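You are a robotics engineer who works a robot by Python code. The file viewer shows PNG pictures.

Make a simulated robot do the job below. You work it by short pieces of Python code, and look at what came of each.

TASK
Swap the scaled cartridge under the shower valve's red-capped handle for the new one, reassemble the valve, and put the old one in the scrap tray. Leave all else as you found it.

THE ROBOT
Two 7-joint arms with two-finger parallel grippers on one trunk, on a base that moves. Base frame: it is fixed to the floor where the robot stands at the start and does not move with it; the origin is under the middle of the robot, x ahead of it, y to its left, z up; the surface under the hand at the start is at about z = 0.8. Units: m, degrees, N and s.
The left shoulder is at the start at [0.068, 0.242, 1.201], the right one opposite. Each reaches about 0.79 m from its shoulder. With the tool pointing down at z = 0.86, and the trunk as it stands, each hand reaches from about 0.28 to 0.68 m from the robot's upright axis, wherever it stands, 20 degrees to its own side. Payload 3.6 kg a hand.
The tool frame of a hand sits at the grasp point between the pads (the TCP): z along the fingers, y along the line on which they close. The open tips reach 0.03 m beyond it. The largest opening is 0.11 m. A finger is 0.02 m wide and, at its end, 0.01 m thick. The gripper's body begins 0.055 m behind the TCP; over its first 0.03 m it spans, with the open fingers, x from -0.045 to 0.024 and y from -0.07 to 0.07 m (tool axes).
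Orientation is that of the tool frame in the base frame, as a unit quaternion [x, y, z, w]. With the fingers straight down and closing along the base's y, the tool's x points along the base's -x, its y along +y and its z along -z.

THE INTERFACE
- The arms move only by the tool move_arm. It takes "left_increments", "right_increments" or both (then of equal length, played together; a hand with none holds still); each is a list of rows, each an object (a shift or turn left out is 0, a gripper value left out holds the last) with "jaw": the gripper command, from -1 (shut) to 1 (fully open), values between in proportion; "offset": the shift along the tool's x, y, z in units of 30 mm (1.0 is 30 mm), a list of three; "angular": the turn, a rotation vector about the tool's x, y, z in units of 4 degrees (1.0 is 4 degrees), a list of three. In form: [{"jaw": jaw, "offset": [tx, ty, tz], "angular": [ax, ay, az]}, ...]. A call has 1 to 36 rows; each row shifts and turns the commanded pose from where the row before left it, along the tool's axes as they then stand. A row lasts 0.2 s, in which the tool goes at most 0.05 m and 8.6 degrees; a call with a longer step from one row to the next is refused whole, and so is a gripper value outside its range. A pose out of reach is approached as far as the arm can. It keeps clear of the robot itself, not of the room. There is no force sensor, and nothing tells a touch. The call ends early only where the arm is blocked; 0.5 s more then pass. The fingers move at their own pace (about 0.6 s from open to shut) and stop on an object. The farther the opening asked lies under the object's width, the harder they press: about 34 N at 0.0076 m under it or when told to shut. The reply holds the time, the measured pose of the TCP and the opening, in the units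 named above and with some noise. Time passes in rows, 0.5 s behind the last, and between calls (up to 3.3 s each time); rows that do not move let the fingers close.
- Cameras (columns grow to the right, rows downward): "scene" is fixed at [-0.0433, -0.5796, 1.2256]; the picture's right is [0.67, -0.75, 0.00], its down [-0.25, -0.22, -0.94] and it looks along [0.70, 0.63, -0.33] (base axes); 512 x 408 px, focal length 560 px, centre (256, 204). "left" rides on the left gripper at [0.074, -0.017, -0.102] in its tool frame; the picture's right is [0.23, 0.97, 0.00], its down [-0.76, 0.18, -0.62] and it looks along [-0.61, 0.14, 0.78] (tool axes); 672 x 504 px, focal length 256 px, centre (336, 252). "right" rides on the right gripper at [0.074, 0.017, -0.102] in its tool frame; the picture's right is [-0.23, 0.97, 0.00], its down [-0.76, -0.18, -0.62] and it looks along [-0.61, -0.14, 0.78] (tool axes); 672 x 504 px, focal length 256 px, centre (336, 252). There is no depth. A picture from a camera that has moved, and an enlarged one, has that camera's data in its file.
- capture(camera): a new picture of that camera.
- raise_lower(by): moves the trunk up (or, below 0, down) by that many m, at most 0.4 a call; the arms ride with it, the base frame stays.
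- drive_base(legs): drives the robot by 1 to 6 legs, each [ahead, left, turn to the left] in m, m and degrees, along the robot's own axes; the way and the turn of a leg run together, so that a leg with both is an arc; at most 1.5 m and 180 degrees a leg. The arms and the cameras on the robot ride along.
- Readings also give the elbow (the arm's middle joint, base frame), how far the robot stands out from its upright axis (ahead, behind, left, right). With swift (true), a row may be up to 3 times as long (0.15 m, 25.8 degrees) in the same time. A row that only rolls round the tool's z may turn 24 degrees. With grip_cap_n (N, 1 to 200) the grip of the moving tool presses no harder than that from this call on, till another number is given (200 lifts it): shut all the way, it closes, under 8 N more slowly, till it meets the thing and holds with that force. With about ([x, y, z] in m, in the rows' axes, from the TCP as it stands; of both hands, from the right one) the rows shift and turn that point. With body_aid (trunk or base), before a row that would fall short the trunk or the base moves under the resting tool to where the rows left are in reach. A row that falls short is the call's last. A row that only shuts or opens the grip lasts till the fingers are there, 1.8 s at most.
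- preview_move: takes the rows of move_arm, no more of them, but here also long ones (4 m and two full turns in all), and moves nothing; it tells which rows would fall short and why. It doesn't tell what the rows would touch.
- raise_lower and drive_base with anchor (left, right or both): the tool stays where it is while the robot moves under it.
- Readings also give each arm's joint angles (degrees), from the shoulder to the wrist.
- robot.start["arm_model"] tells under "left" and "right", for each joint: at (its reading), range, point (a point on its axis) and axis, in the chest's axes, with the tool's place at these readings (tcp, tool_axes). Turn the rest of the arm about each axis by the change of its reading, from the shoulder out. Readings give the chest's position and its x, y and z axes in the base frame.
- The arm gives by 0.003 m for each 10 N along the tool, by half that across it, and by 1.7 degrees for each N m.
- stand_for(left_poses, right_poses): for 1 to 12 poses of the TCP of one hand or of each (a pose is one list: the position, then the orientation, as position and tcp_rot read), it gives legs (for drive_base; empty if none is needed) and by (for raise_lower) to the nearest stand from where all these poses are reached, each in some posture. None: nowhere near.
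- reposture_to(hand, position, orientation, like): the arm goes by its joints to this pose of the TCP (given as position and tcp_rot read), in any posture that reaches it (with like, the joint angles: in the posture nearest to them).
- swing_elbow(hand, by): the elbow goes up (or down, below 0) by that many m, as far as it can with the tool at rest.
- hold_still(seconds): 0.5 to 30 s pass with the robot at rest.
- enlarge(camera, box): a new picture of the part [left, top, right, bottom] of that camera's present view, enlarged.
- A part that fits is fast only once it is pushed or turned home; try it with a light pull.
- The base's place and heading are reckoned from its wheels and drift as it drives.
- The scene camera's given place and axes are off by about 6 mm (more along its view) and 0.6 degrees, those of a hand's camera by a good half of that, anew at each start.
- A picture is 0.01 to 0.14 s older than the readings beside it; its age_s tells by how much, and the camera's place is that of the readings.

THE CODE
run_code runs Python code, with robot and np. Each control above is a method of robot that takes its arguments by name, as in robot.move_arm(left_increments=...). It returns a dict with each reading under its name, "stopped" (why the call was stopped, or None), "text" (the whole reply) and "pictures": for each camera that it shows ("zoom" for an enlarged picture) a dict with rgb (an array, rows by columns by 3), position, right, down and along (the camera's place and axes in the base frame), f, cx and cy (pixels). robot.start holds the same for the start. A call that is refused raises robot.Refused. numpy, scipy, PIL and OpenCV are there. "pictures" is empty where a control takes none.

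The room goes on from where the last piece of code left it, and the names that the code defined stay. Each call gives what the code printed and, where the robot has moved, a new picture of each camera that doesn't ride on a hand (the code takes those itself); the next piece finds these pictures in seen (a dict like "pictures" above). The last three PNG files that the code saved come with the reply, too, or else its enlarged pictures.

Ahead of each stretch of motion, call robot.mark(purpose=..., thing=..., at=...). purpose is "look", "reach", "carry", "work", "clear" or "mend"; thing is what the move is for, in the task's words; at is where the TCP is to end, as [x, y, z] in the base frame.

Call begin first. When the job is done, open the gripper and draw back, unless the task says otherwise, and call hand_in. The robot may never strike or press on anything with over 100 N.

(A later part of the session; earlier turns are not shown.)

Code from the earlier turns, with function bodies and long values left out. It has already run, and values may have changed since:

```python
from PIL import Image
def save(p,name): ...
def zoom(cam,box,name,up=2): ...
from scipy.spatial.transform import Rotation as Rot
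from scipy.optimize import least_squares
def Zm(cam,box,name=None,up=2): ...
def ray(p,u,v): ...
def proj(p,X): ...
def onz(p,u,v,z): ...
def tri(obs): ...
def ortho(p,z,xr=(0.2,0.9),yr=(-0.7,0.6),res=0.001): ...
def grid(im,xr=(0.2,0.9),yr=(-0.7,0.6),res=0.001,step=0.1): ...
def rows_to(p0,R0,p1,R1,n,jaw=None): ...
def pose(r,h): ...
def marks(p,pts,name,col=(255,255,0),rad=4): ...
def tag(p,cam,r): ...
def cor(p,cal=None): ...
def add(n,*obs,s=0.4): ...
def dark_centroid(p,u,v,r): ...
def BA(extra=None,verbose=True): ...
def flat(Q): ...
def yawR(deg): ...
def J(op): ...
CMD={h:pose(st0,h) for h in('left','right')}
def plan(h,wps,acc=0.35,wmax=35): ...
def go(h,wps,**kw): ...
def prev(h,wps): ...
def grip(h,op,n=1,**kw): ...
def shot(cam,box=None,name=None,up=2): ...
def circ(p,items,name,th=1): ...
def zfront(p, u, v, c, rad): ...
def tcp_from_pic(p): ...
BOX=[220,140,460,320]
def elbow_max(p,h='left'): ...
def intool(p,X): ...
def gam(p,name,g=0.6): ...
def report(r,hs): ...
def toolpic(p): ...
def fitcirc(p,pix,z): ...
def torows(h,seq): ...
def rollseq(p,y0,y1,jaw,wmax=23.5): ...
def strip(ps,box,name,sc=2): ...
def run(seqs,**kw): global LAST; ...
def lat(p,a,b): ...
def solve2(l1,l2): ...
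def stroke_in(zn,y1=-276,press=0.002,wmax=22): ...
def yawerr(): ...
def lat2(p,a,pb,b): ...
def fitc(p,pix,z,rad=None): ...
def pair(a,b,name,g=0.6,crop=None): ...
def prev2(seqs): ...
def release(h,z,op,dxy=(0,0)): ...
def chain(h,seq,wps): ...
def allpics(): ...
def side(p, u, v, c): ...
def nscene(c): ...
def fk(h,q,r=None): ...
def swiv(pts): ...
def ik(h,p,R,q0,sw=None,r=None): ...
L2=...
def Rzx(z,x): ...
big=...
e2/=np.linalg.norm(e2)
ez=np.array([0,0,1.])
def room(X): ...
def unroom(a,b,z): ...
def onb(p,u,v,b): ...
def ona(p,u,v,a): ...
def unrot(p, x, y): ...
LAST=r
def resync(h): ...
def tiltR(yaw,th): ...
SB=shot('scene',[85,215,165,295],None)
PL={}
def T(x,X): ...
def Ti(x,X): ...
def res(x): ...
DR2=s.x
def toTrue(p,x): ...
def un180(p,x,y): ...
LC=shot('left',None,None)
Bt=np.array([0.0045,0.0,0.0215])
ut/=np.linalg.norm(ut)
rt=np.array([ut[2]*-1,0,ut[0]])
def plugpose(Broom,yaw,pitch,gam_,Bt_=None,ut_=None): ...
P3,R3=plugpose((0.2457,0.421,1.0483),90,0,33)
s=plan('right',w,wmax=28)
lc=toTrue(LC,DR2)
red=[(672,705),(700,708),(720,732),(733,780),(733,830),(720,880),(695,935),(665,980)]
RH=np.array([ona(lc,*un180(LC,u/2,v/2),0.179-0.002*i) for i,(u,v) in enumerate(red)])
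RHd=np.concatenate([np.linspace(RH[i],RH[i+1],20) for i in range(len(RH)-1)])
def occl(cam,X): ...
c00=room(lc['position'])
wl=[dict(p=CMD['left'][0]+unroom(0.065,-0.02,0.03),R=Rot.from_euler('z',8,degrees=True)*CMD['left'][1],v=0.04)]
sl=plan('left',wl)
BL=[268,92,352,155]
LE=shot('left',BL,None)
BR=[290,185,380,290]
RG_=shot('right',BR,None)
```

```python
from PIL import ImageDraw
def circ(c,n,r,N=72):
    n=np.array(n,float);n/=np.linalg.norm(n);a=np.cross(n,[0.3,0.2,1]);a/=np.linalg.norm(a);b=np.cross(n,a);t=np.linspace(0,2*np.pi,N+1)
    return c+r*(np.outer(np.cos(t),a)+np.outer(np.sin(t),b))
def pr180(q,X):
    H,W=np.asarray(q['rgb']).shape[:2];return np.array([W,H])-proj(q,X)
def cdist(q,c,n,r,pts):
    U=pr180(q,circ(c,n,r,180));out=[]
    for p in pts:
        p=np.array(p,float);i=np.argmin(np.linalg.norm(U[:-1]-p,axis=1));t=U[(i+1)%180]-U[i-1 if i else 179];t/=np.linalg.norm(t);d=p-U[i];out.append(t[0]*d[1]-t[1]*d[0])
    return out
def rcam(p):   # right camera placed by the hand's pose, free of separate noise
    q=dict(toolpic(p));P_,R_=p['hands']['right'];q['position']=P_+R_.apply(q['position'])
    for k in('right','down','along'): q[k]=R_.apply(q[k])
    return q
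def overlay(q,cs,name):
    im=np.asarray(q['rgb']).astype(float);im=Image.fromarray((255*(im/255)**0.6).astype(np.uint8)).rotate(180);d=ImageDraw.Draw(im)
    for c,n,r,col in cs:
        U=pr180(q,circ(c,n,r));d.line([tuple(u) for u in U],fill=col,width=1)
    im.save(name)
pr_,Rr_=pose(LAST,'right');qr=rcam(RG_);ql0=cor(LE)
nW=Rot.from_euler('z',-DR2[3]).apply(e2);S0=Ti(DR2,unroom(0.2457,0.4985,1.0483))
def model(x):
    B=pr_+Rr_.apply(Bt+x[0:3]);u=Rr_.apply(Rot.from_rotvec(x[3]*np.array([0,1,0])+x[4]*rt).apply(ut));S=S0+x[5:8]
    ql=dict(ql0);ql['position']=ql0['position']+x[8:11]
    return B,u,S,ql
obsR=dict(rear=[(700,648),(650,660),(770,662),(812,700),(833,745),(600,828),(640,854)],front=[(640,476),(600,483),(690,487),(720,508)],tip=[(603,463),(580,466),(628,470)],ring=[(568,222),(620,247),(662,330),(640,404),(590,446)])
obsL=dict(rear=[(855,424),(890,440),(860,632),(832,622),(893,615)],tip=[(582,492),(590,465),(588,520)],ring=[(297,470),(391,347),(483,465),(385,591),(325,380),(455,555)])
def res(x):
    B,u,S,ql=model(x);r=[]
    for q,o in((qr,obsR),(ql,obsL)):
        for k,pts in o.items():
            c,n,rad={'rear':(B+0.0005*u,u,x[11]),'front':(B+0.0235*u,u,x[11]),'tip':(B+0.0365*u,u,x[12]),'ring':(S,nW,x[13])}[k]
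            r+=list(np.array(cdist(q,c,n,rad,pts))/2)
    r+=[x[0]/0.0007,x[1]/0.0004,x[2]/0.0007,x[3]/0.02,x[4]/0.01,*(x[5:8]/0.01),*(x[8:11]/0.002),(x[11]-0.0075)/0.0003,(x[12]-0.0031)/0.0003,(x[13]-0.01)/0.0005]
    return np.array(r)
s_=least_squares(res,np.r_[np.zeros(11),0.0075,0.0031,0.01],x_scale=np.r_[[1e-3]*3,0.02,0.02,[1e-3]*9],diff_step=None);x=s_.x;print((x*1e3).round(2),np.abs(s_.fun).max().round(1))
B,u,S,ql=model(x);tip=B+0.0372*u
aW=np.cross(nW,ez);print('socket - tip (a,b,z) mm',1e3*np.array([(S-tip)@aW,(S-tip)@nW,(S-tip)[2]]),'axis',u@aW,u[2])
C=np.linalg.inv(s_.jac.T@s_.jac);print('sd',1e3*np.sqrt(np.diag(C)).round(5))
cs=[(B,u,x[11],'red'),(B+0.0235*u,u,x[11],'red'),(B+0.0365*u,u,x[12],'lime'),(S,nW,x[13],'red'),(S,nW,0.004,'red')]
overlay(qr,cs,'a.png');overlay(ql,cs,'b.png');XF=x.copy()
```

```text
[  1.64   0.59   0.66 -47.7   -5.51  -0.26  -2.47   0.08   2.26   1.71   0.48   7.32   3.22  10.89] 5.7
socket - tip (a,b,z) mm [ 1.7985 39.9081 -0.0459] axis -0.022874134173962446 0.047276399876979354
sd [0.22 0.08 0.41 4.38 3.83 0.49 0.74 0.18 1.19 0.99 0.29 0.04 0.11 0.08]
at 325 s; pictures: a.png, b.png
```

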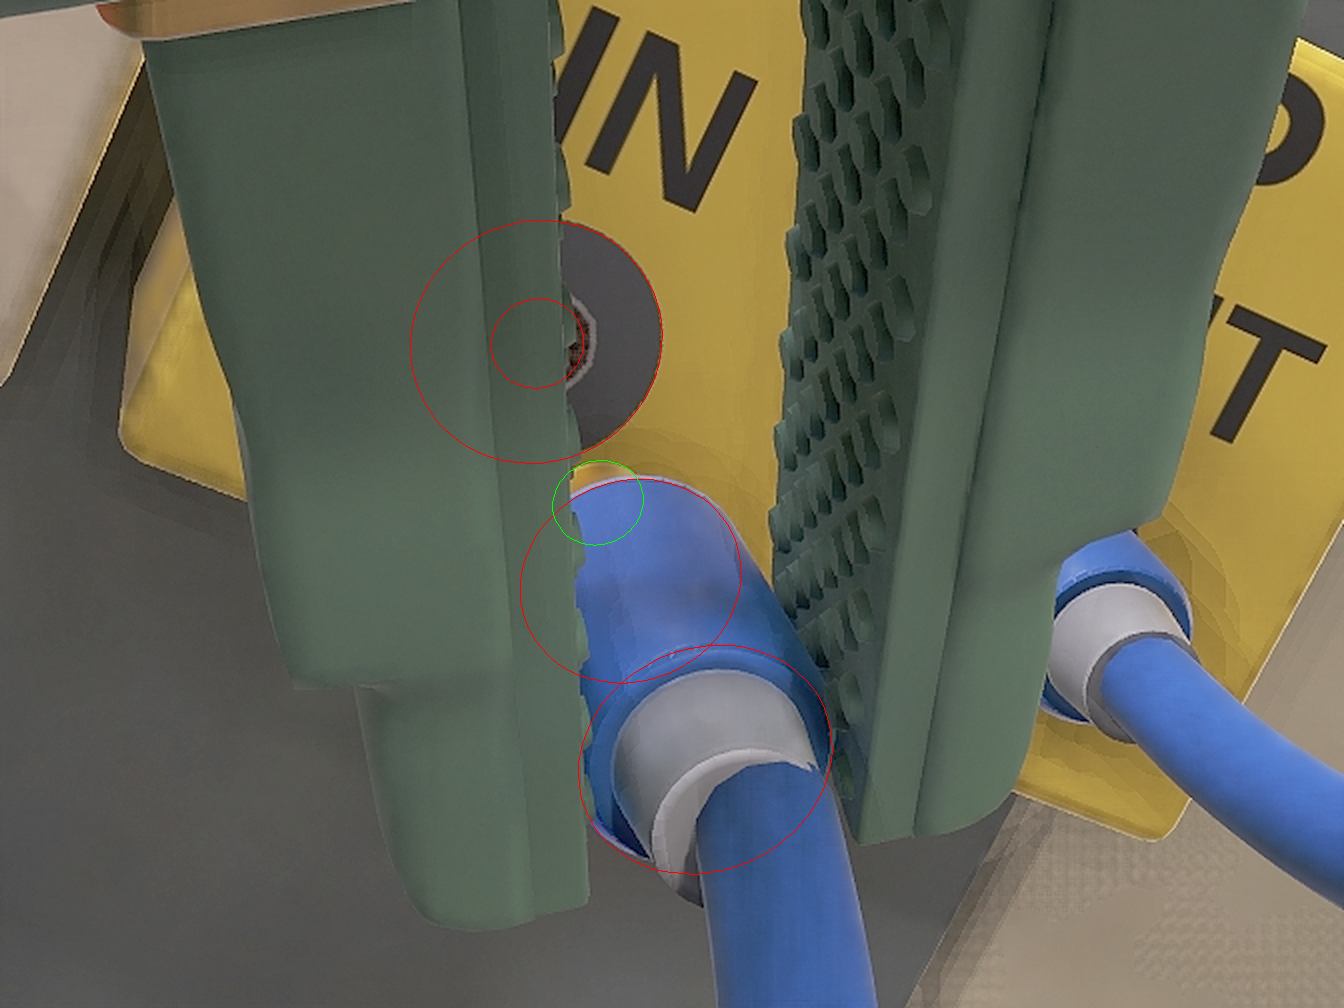

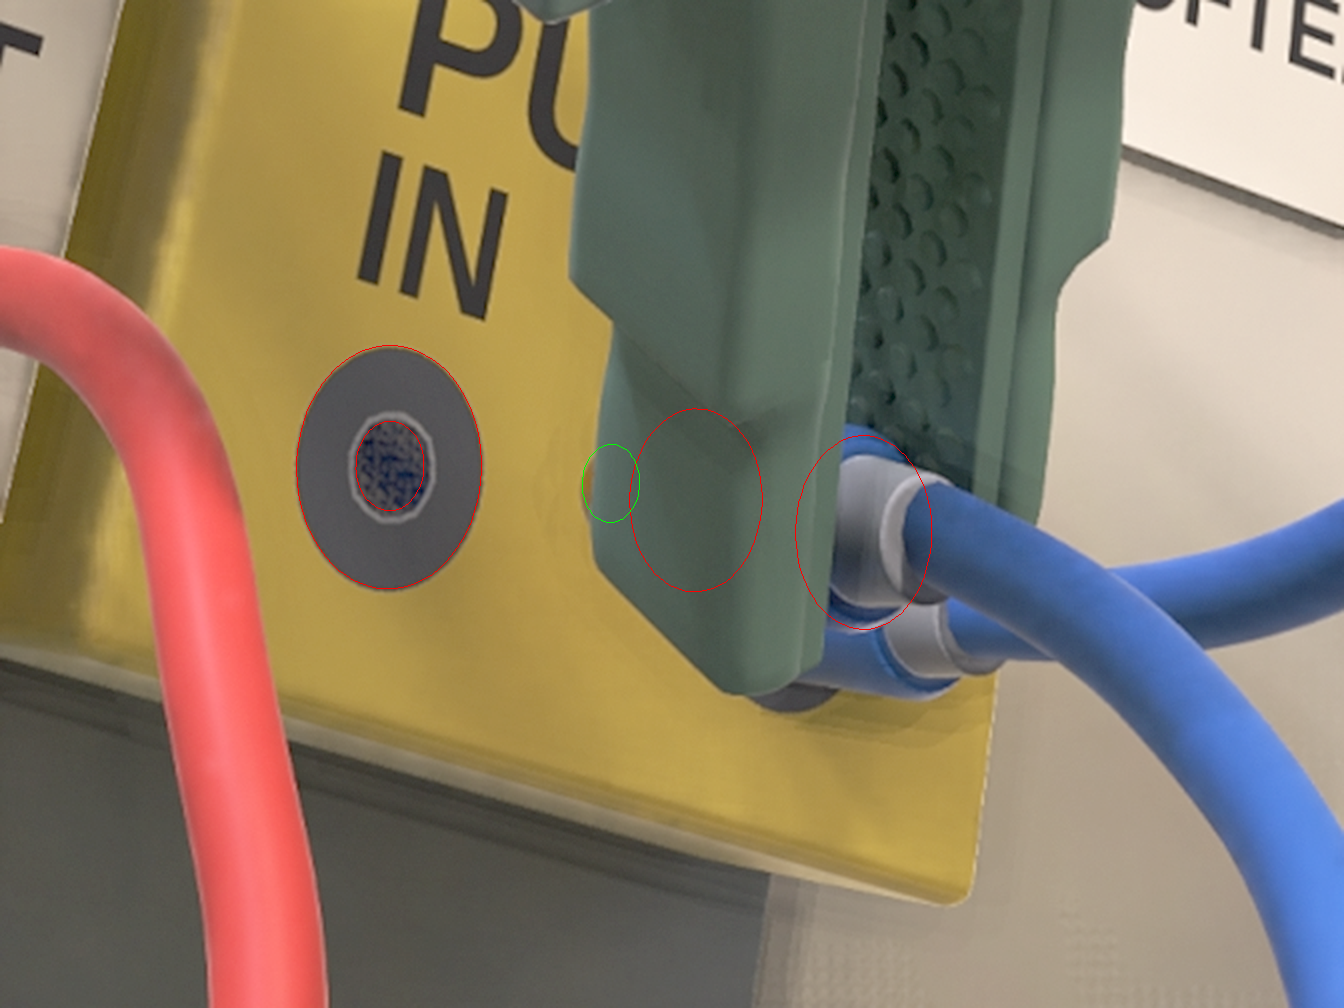

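```python
def about(p,R,pt,dR,dp):
    return pt+dR.apply(p-pt)+dp,dR*R
dR=Rot.from_rotvec(np.radians(-0.7)*ez+np.radians(-1.3)*aW);print('new axis',dR.apply(u)@aW,dR.apply(u)[2])
p_,R_=about(*CMD['right'],tip+(CMD['right'][0]-pr_),dR,0.0016*aW+0.033*nW+0.0003*ez)
s=plan('right',[dict(p=p_,R=R_,v=0.035)])
if 'every row is in reach' in prev2({'right':s}):
    robot.mark(purpose='mend',thing='plug of the blue hose',at=list(p_))
    run({'right':s})
    BL=[292,100,352,145];BR=[305,200,365,260]
    LF=shot('left',BL,None);big(LF,'a.png',rot=180,k=1)
    RH_=shot('right',BR,None);big(RH_,'b.png',rot=180,k=1)
    LG2=shot('left',None,None);big(LG2,'c.png',rot=180)
```

```text
new axis -0.010666781493429226 0.024605602041703374
every row is in reach
t 327.0 right at [0.3431 0.3714 1.0679] err mm [ 0.3  0.7 -0.5] rot err [ 0.21 -0.2   0.22] open 0.0144 elbow [0.3299, 0.0428, 1.3151] out [0.69, 0.328, 0.34, 0.407] chest z 1.2055
   chest [-0.0637, -0.1636, 1.2055] roll 0.0001
   q [[123.3, 20.0, -135.2, 78.3, -126.8, 77.8, -149.8]]
at 327 s; pictures: scene, a.png, b.png, c.png
```

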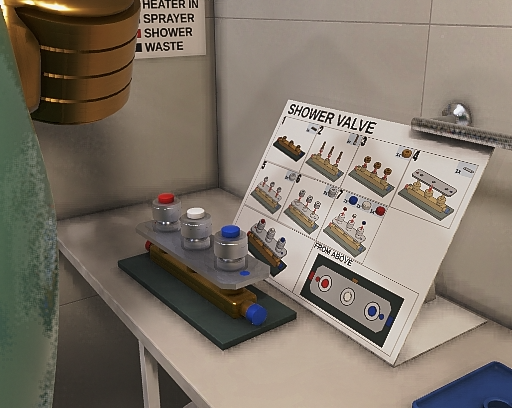

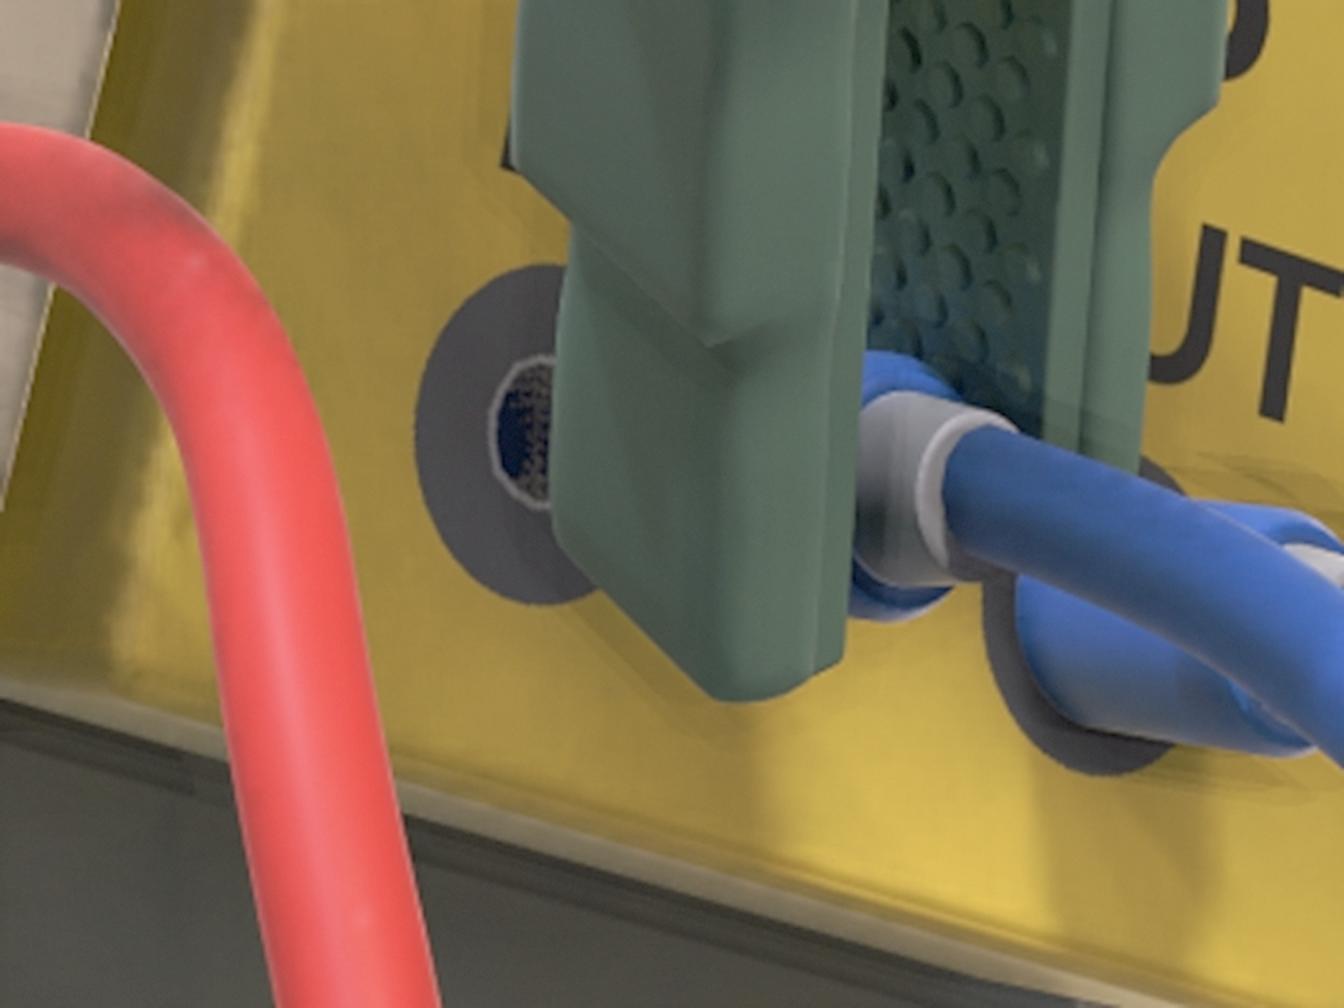

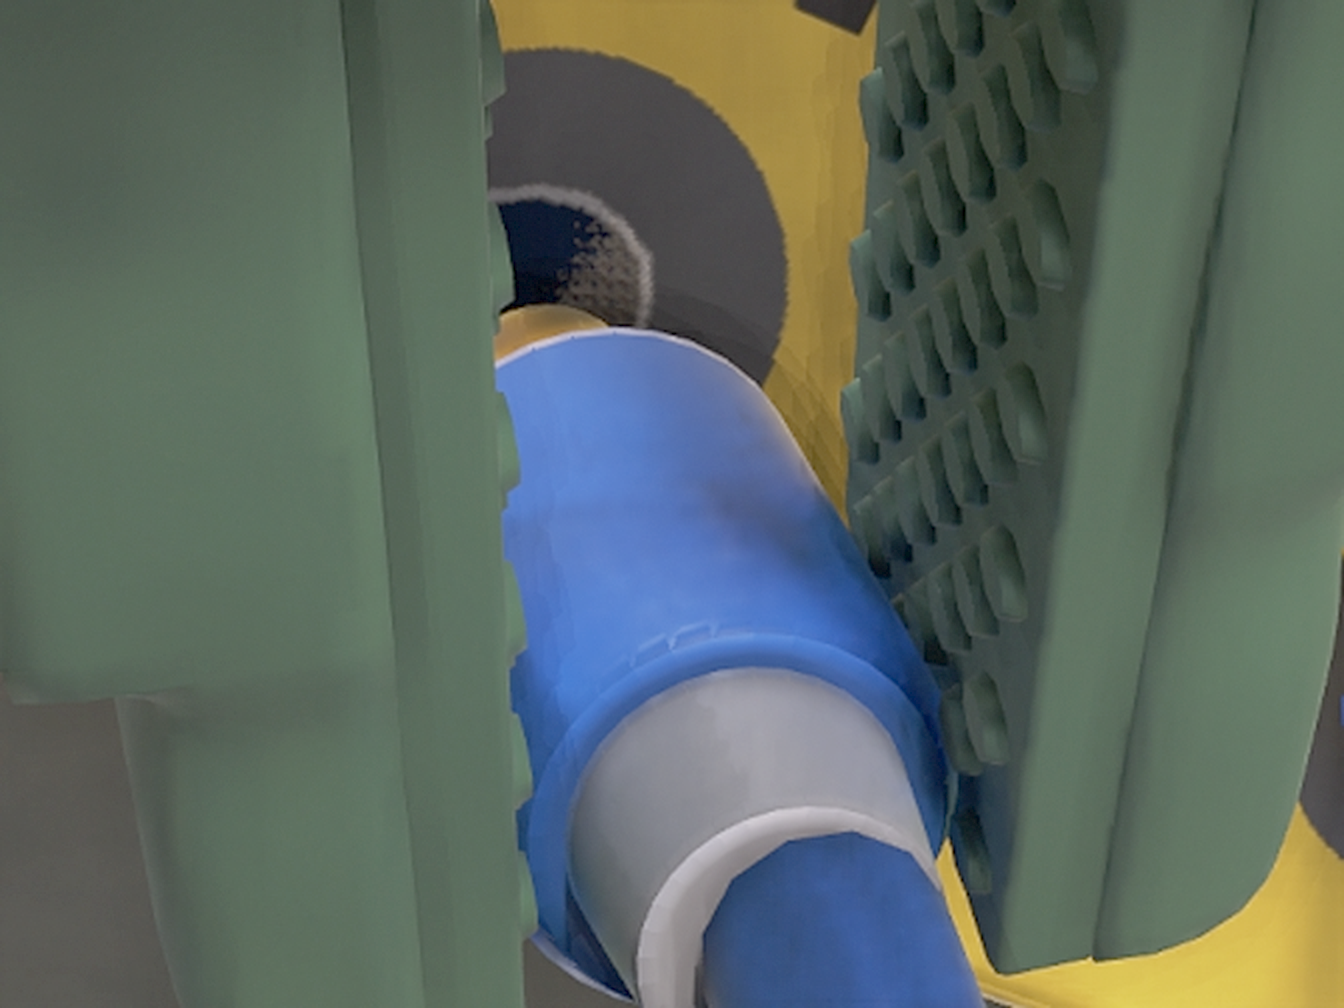

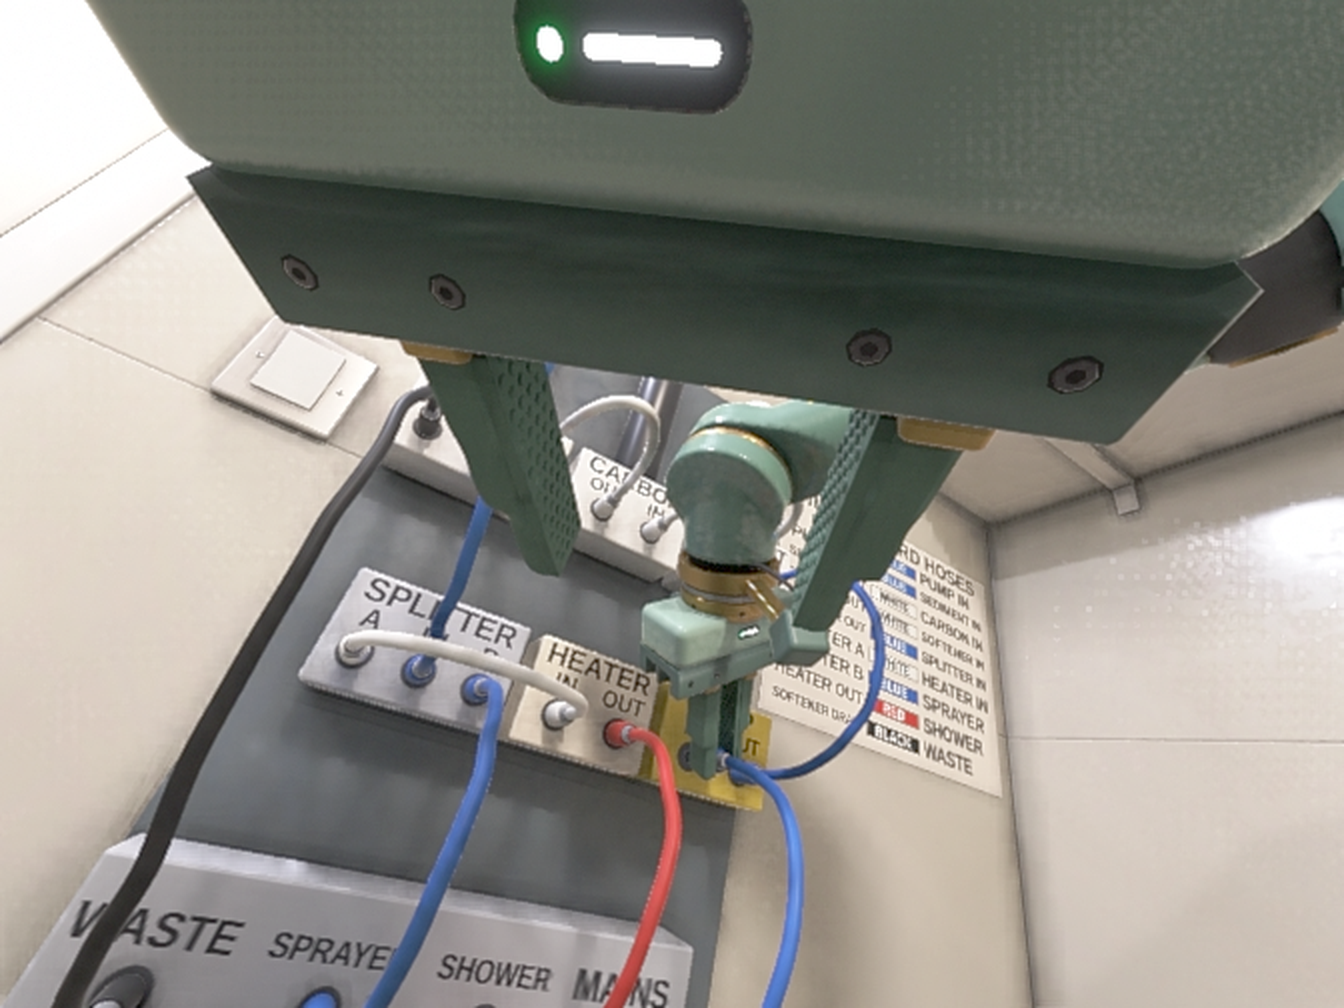

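```python
def prof(B,u,Lb,Lp,rb,rp,fp,part):
    cs=[]
    if part=='body':
        for t in (0,0.5,1.0,1.57): cs+= [(B+(0.001*(1-np.sin(t)))*u,rb-0.001*(1-np.cos(t))),(B+(Lb-0.001*(1-np.sin(t)))*u,rb-0.001*(1-np.cos(t)))]
    else:
        cs+=[(B+Lb*u,rp)]
        for t in (0,0.3,0.6,0.9,1.2,1.57): cs+=[(B+(Lb+Lp-fp*(1-np.sin(t)))*u,rp-fp*(1-np.cos(t)))]
    return cs
from scipy.spatial import ConvexHull
def hull(q,cs,u,flip=True):
    U=np.concatenate([(pr180 if flip else proj)(q,circ(c,u,r,60)[:-1]) for c,r in cs]);return ConvexHull(U)
def sil(q,cs,u,pts,flip=True):
    E=hull(q,cs,u,flip).equations;return list((np.array(pts,float)@E[:,:2].T+E[:,2]).max(1))
# shape from the two side views on the table
def r0(x):
    B=x[:3];u=np.array([np.cos(x[3])*np.cos(x[4]),np.sin(x[3])*np.cos(x[4]),np.sin(x[4])]);sh=x[5:10];r=[]
    a=dict(cor(SB));b=dict(cor(L2));a['position']=a['position']+x[10]*a['right']+x[11]*a['down']
    r+=sil(a,prof(B,u,*sh,'body'),u,[(340,427),(400,388),(438,365),(465,380),(486,425),(450,461),(390,495),(366,509),(317,446)],False)
    r+=sil(a,prof(B,u,*sh,'pin'),u,[(480,365),(512,347),(530,355),(537,372),(530,386),(500,405)],False)
    r+=list(np.array(sil(b,prof(B,u,*sh,'body'),u,[(490,640),(460,712),(433,785),(480,807),(530,816),(565,735),(598,655),(560,615),(510,613)],False))*0.8)
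    r+=list(np.array(sil(b,prof(B,u,*sh,'pin'),u,[(442,830),(423,882),(440,899),(465,902),(490,850)],False))*0.8)
    return np.r_[r,(x[9]-0.0012)/0.0003,x[10]/0.002,x[11]/0.002]
s0_=least_squares(r0,np.r_[PL['back'],-0.047,0.21,0.024,0.013,0.0075,0.0038,0.0012,0,0],x_scale=np.r_[[1e-3]*3,0.02,0.02,[1e-3]*7]);print(s0_.x[:3],np.degrees(s0_.x[3:5]),s0_.x[5:]*1e3,np.abs(s0_.fun).max())
SH=s0_.x[5:10]
V=[(rcam(RG_),cor(LE),RG_['hands']['right'],dict(body=[(833,745),(600,828),(640,854),(640,476),(600,483),(690,487),(720,508),(765,575),(812,655)],pin=[(603,463),(580,468),(628,470)],ring=obsR['ring'],lip=[(597,335),(575,297),(575,385)]),
    dict(body=[(855,424),(890,440),(860,632),(832,622),(893,615)],pin=[(582,492),(590,465),(588,520)],ring=obsL['ring'],lip=[(348,467),(391,410),(436,465),(388,524)])),
   (rcam(RH_),cor(LF),RH_['hands']['right'],dict(body=[(620,328),(540,345),(700,345),(765,392),(830,500),(900,615),(948,780),(530,938),(590,985)],pin=[(555,305),(510,318),(605,324)],ring=[(560,48),(660,75),(740,152),(788,275),(765,380)],lip=[(540,184),(600,200),(640,237),(654,280)]),
    dict(body=[(880,350),(930,365),(890,621),(940,603)],ring=[(415,435),(550,264),(545,604),(450,320),(450,545)],lip=[(489,432),(548,354),(548,511)]))]
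def mod2(x,i):
    qr,ql,(P_,R_),oR,oL=V[i];dp=x[11:14]*i
    B=P_+dp+R_.apply(Bt+x[0:3]);u=R_.apply(Rot.from_rotvec(x[3]*np.array([0,1,0])+x[4]*rt).apply(ut));S=S0+x[5:8]
    qr=dict(qr);qr['position']=qr['position']+dp
    ql=dict(ql);ql['position']=V[0][1]['position']+x[8:11]+x[16:19]*i
    return B,u,S,qr,ql,oR,oL
def res2(x):
    r=[]
    for i in range(2):
        B,u,S,qr,ql,oR,oL=mod2(x,i)
        for q,o in((qr,oR),(ql,oL)):
            w=1/(2.5*q['f']/3000)
            for k,pts in o.items():
                r+=list(w*np.array(sil(q,prof(B,u,*SH,k),u,pts) if k in('body','pin') else cdist(q,S,nW,x[14] if k=='ring' else x[15],pts)))
    r+=[x[0]/0.001,x[1]/0.0005,x[2]/0.001,x[3]/0.02,x[4]/0.01,*(x[5:8]/0.01),*(x[8:11]/0.003),*(x[11:14]/0.001),(x[14]-0.011)/0.0005,(x[15]-0.005)/0.0005,*(x[16:19]/0.0007)]
    return np.array(r)
s_=least_squares(res2,np.r_[XF[:11],0,0,0,0.011,0.005,0,0,0],x_scale=np.r_[[1e-3]*3,0.02,0.02,[1e-3]*14]);x=s_.x;print((x*1e3).round(2),np.abs(s_.fun).max().round(1))
B,u,S,qr,ql,_,_=mod2(x,1);tip=B+(SH[0]+SH[1])*u
print('socket - tip (a,b,z) mm',1e3*np.array([(S-tip)@aW,(S-tip)@nW,(S-tip)[2]]),'axis deg',np.degrees(u@aW),np.degrees(u[2]))
cs=[(c,u,r,'red') for c,r in prof(B,u,*SH,'body')[:2]]+[(c,u,r,'lime') for c,r in prof(B,u,*SH,'pin')[1::2]]+[(S,nW,x[14],'red'),(S,nW,x[15],'red')]
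overlay(qr,cs,'a.png');overlay(ql,cs,'b.png');XF2=x.copy()
```

```text
[0.4285 0.1871 0.811 ] [-3.4796 13.263 ] [24.3425 13.6725  7.5525  3.804   1.3062 -1.9928  0.1659] 3.2632949085522114
[  2.19   0.8   -1.7    6.95 -13.15  -1.48  -4.44   0.72   3.95   2.83   1.66  -1.03  -0.52  -0.87  10.77   5.12   0.08   0.2   -0.02] 2.2
socket - tip (a,b,z) mm [-0.8054  4.4347  1.7387] axis deg 1.3352097598982229 -0.9646989984147932
at 327 s; pictures: a.png, b.png
```

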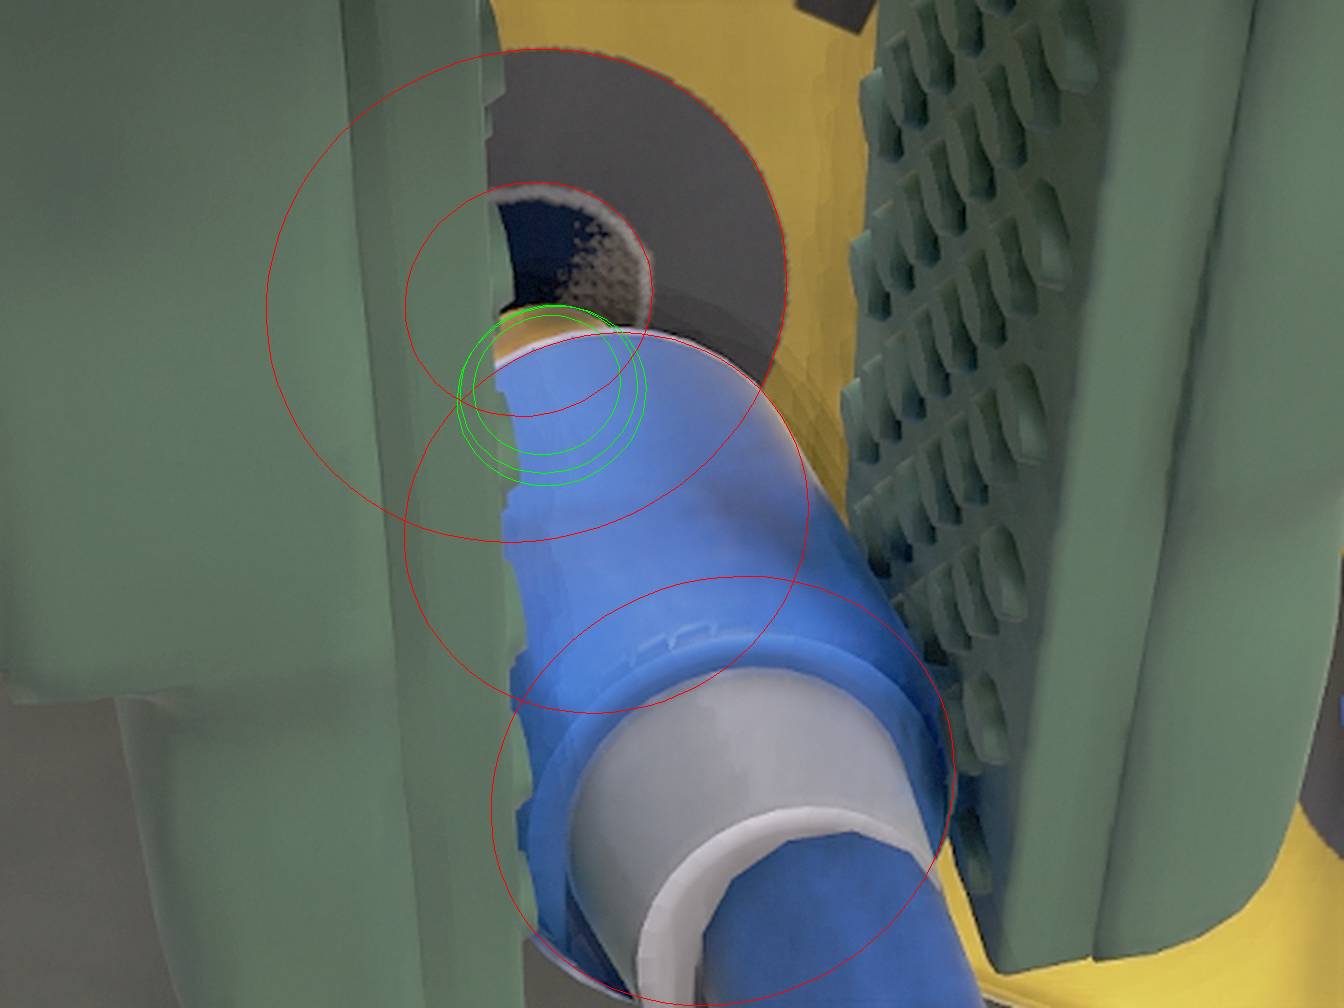

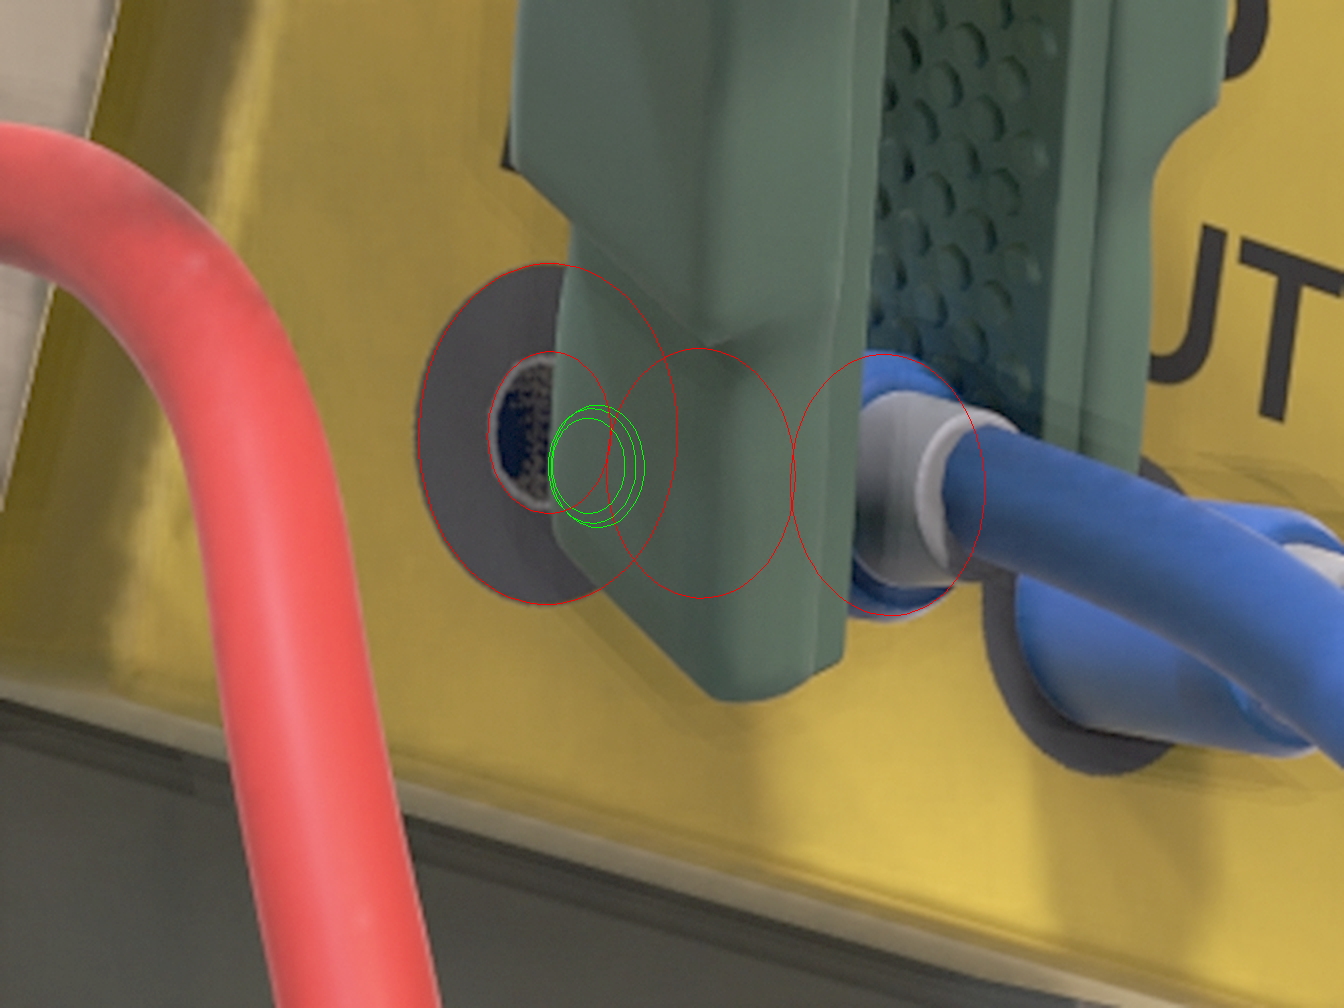

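```python
dR=Rot.from_rotvec(np.radians(0.7)*ez+np.radians(0.5)*aW)
p_,R_=about(*CMD['right'],tip+(CMD['right'][0]-pose(LAST,'right')[0]),dR,-0.0007*aW+0.0015*ez)
w=[dict(p=p_+0.002*nW,R=R_,v=0.008,b=0.0005),dict(p=p_+0.0105*nW,v=0.012)]
robot.mark(purpose='mend',thing='plug of the blue hose',at=list(p_+0.018*nW))
go('right',w)
LH=shot('left',BL,None);big(LH,'a.png',rot=180,k=1)
RI=shot('right',BR,None);big(RI,'b.png',rot=180,k=1)
print('advance',(pose(LAST,'right')[0]-V[1][2][0])@nW)
```

```text
t 328.4 right at [0.3454 0.3786 1.069 ] err mm [ 0.3 -2.  -0.5] rot err [ 0.21  0.09 -0.11] open 0.0144 elbow [0.326, 0.0469, 1.3103] out [0.7, 0.328, 0.34, 0.405] chest z 1.2055
   chest [-0.0635, -0.1639, 1.2055] roll 0.0002
   q [[122.3, 19.5, -134.7, 75.4, -126.1, 76.6, -151.3]]
advance 0.007540910560919346
at 328 s; pictures: scene, a.png, b.png
```

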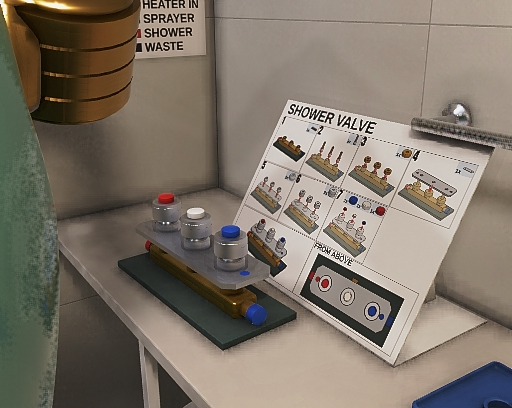

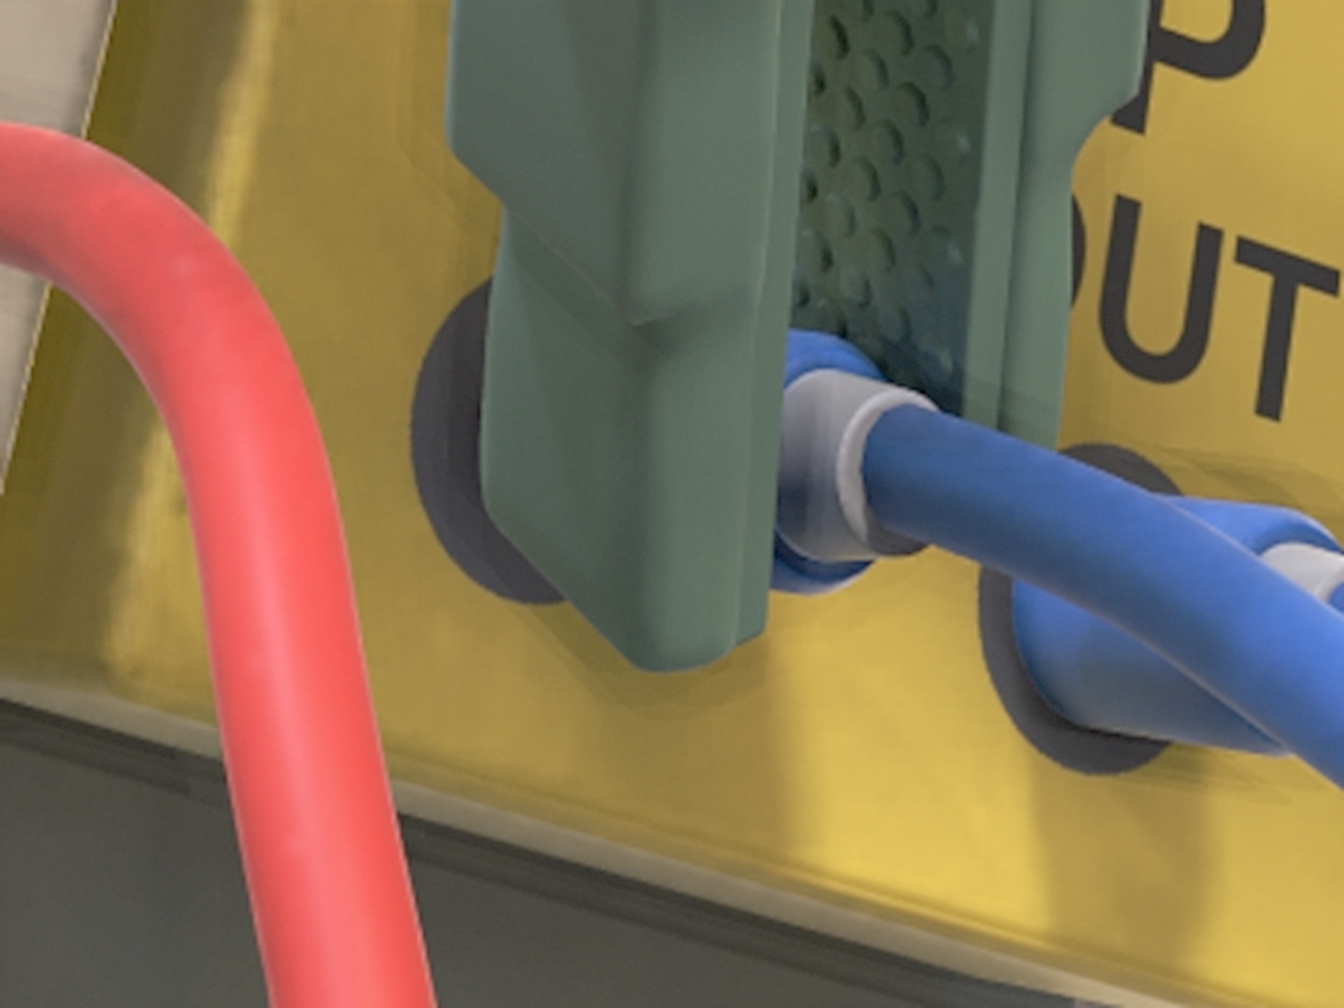

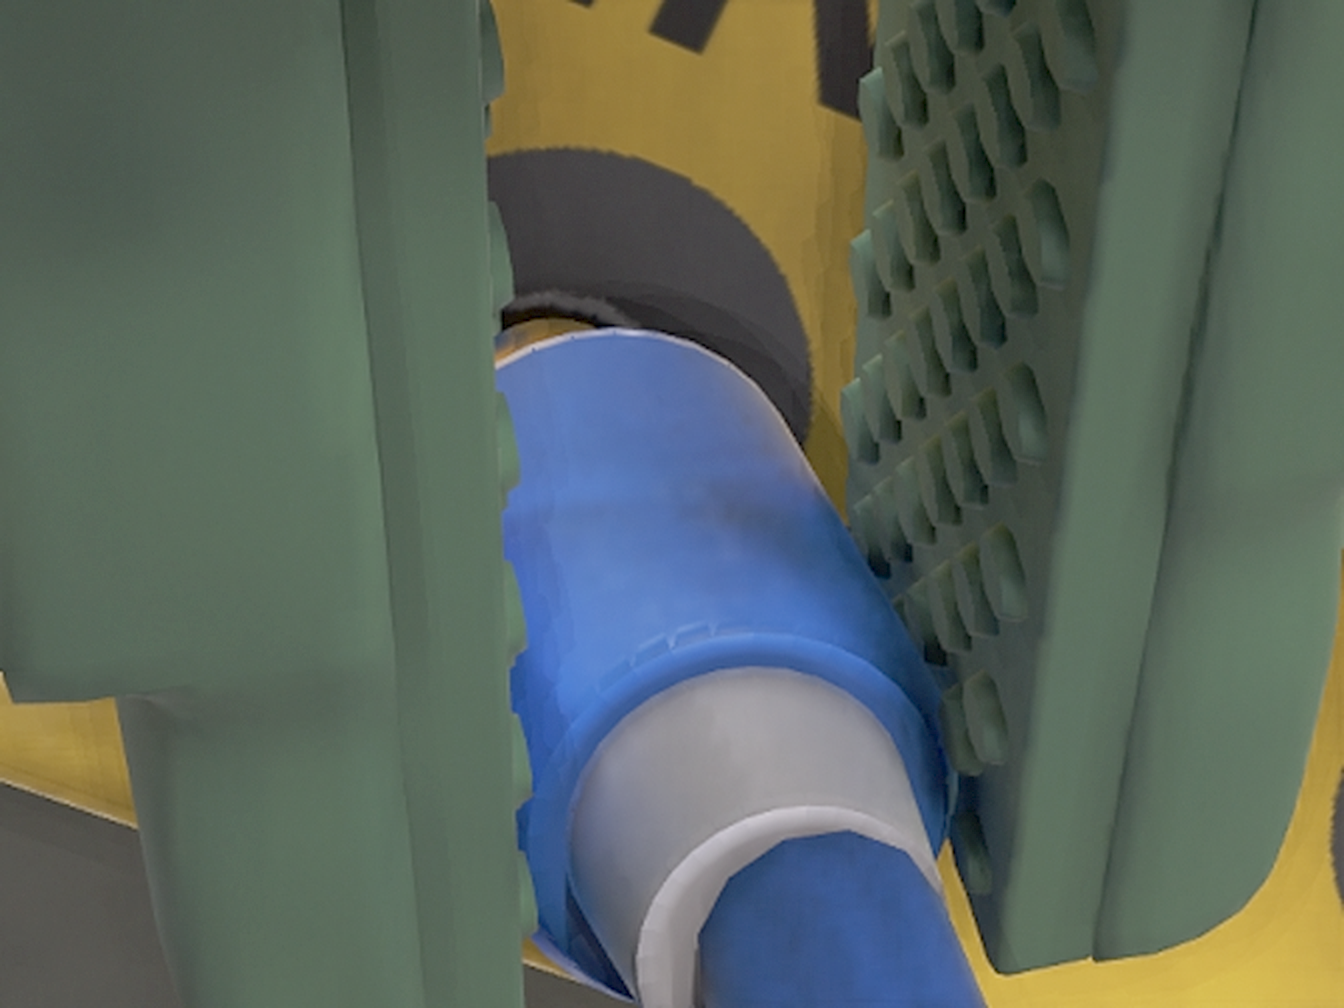

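```python
go('right',[dict(p=CMD['right'][0]+0.011*nW,v=0.012)])
LI=shot('left',BL,None);big(LI,'a.png',rot=180,k=1)
RJ=shot('right',BR,None);big(RJ,'b.png',rot=180,k=1)
print('advance',(pose(LAST,'right')[0]-V[1][2][0])@nW)
```

```text
t 329.7 right at [0.3488 0.3865 1.0696] err mm [ 1.1 -4.8  0.1] rot err [-0.55  0.31 -0.65] open 0.0144 elbow [0.3238, 0.0547, 1.3018] out [0.707, 0.328, 0.34, 0.398] chest z 1.2067
   chest [-0.0637, -0.165, 1.2067] roll 0.0004
   q [[121.1, 18.2, -134.3, 71.6, -124.4, 76.7, -153.8]]
advance 0.016024206166104754
at 330 s; pictures: scene, a.png, b.png
```

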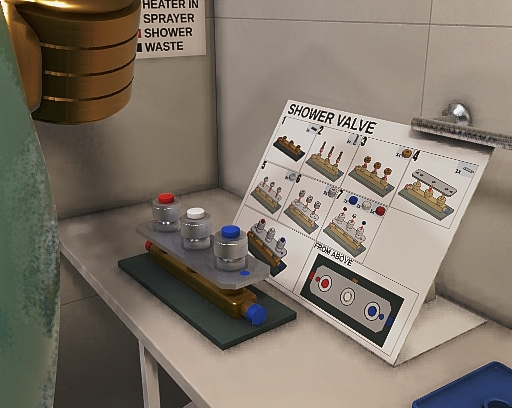

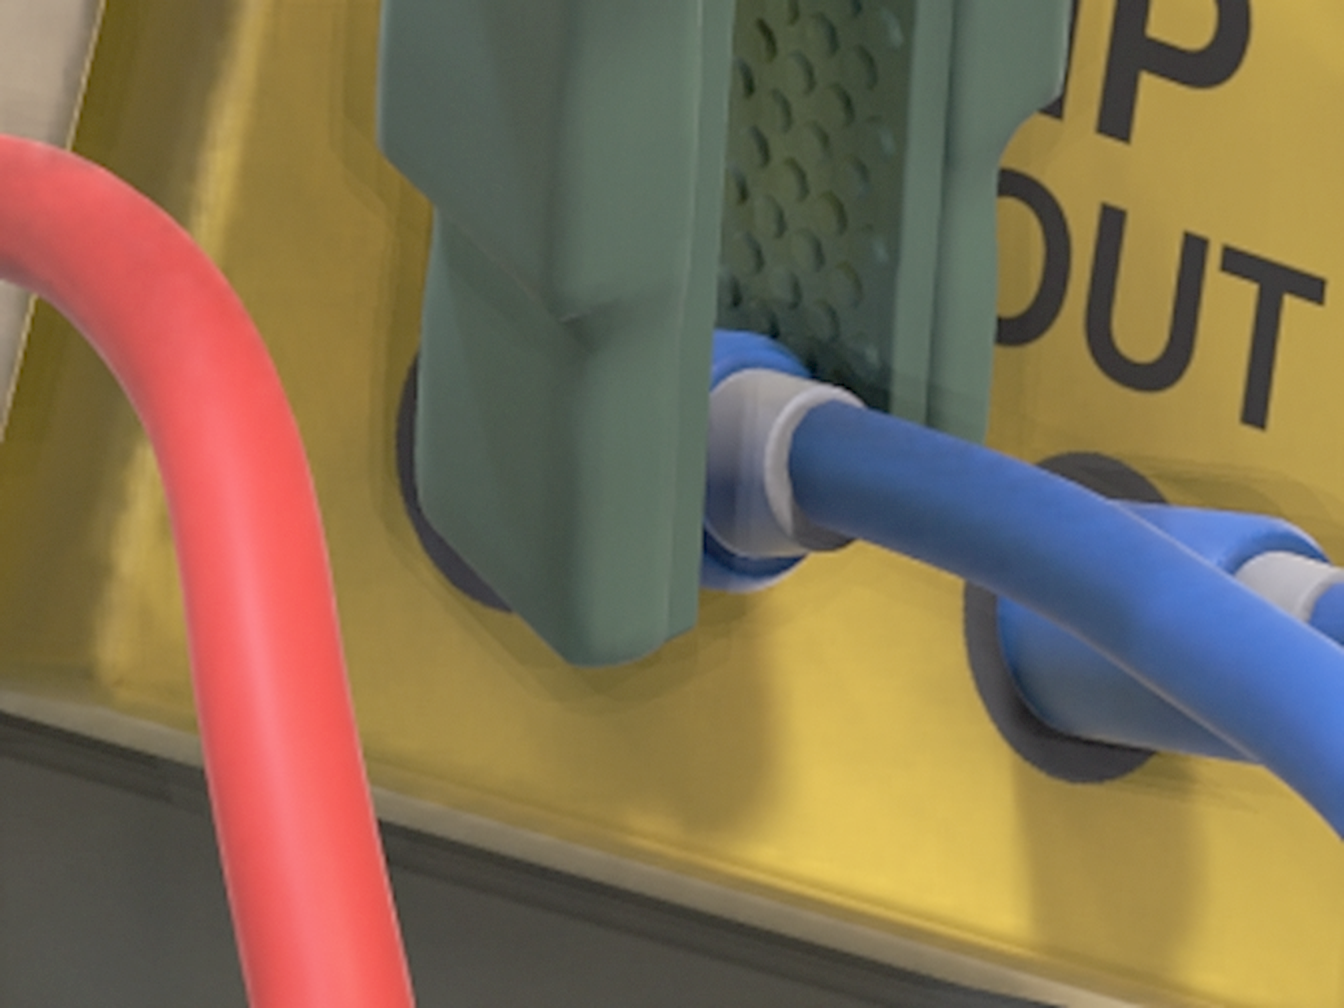

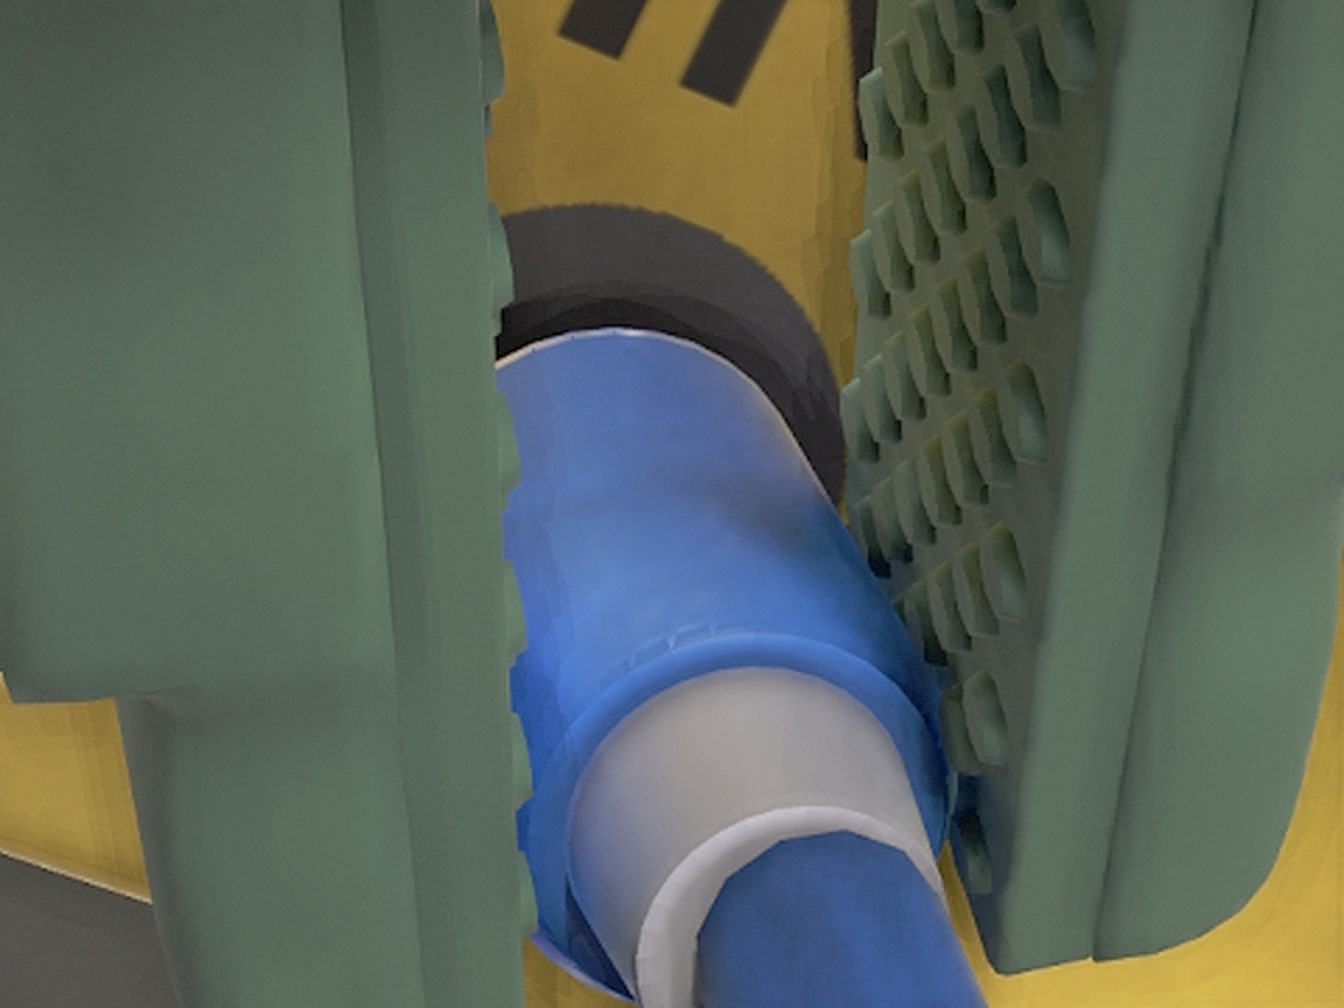

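```python
def sock_in_hand(p,ring,lip=None,left=None):
    q=rcam(p);P_,R_=p['hands']['right'];x=XF2
    B=P_+R_.apply(Bt+x[0:3]);u=R_.apply(Rot.from_rotvec(x[3]*np.array([0,1,0])+x[4]*rt).apply(ut));F=B+SH[0]*u
    def f(y):
        r=list(np.array(cdist(q,F+y[0]*aW+y[1]*nW+y[2]*ez,nW,x[14],ring))/2.5)
        if left:
            ql=dict(cor(left[0]));ql['position']=ql['position']+y[3:6]
            r+=list(np.array(cdist(ql,F+y[0]*aW+y[1]*nW+y[2]*ez,nW,x[14],left[1]))/3)+list(np.array(sil(ql,prof(B,u,*SH,'body'),u,left[2]))/3)+list((y[3:6]-x[8:11])/0.003)
        return r
    s=least_squares(f,np.r_[0,0.005,0,x[8:11]] if left else [0,0.005,0],x_scale=1e-3);print('socket - body front (a,b,z) mm',s.x[:3]*1e3,np.abs(s.fun).max().round(1),'axis',np.degrees(u@aW).round(1),np.degrees(u[2]).round(1));return s.x
sock_in_hand(RH_,[(560,48),(660,75),(740,152),(788,275),(765,380)],left=(LF,[(415,435),(550,264),(545,604),(450,320),(450,545)],[(880,350),(930,365),(890,621),(940,603)]))
sock_in_hand(RI,[(570,148),(500,157),(690,180),(770,255),(812,390),(806,440)],left=(LH,[(411,435),(490,282),(540,604),(440,328),(450,550)],[(805,330),(850,344),(810,594),(860,578)]))
sock_in_hand(RJ,[(590,203),(510,213),(700,222),(790,290),(840,385),(845,470)],left=(LI,[(397,445),(415,358),(500,611),(425,540),(460,590)],[(735,329),(780,343),(738,590),(790,572)]))
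```

```text
socket - body front (a,b,z) mm [-0.555  18.0715  1.5122] 2.0 axis 1.3 -1.0
socket - body front (a,b,z) mm [-1.0944  8.7159  0.269 ] 1.3 axis 1.0 -0.5
socket - body front (a,b,z) mm [-0.9843  2.9154  0.1893] 1.7 axis 1.5 -1.3
at 330 s; pictures: none, as the robot has not moved
```

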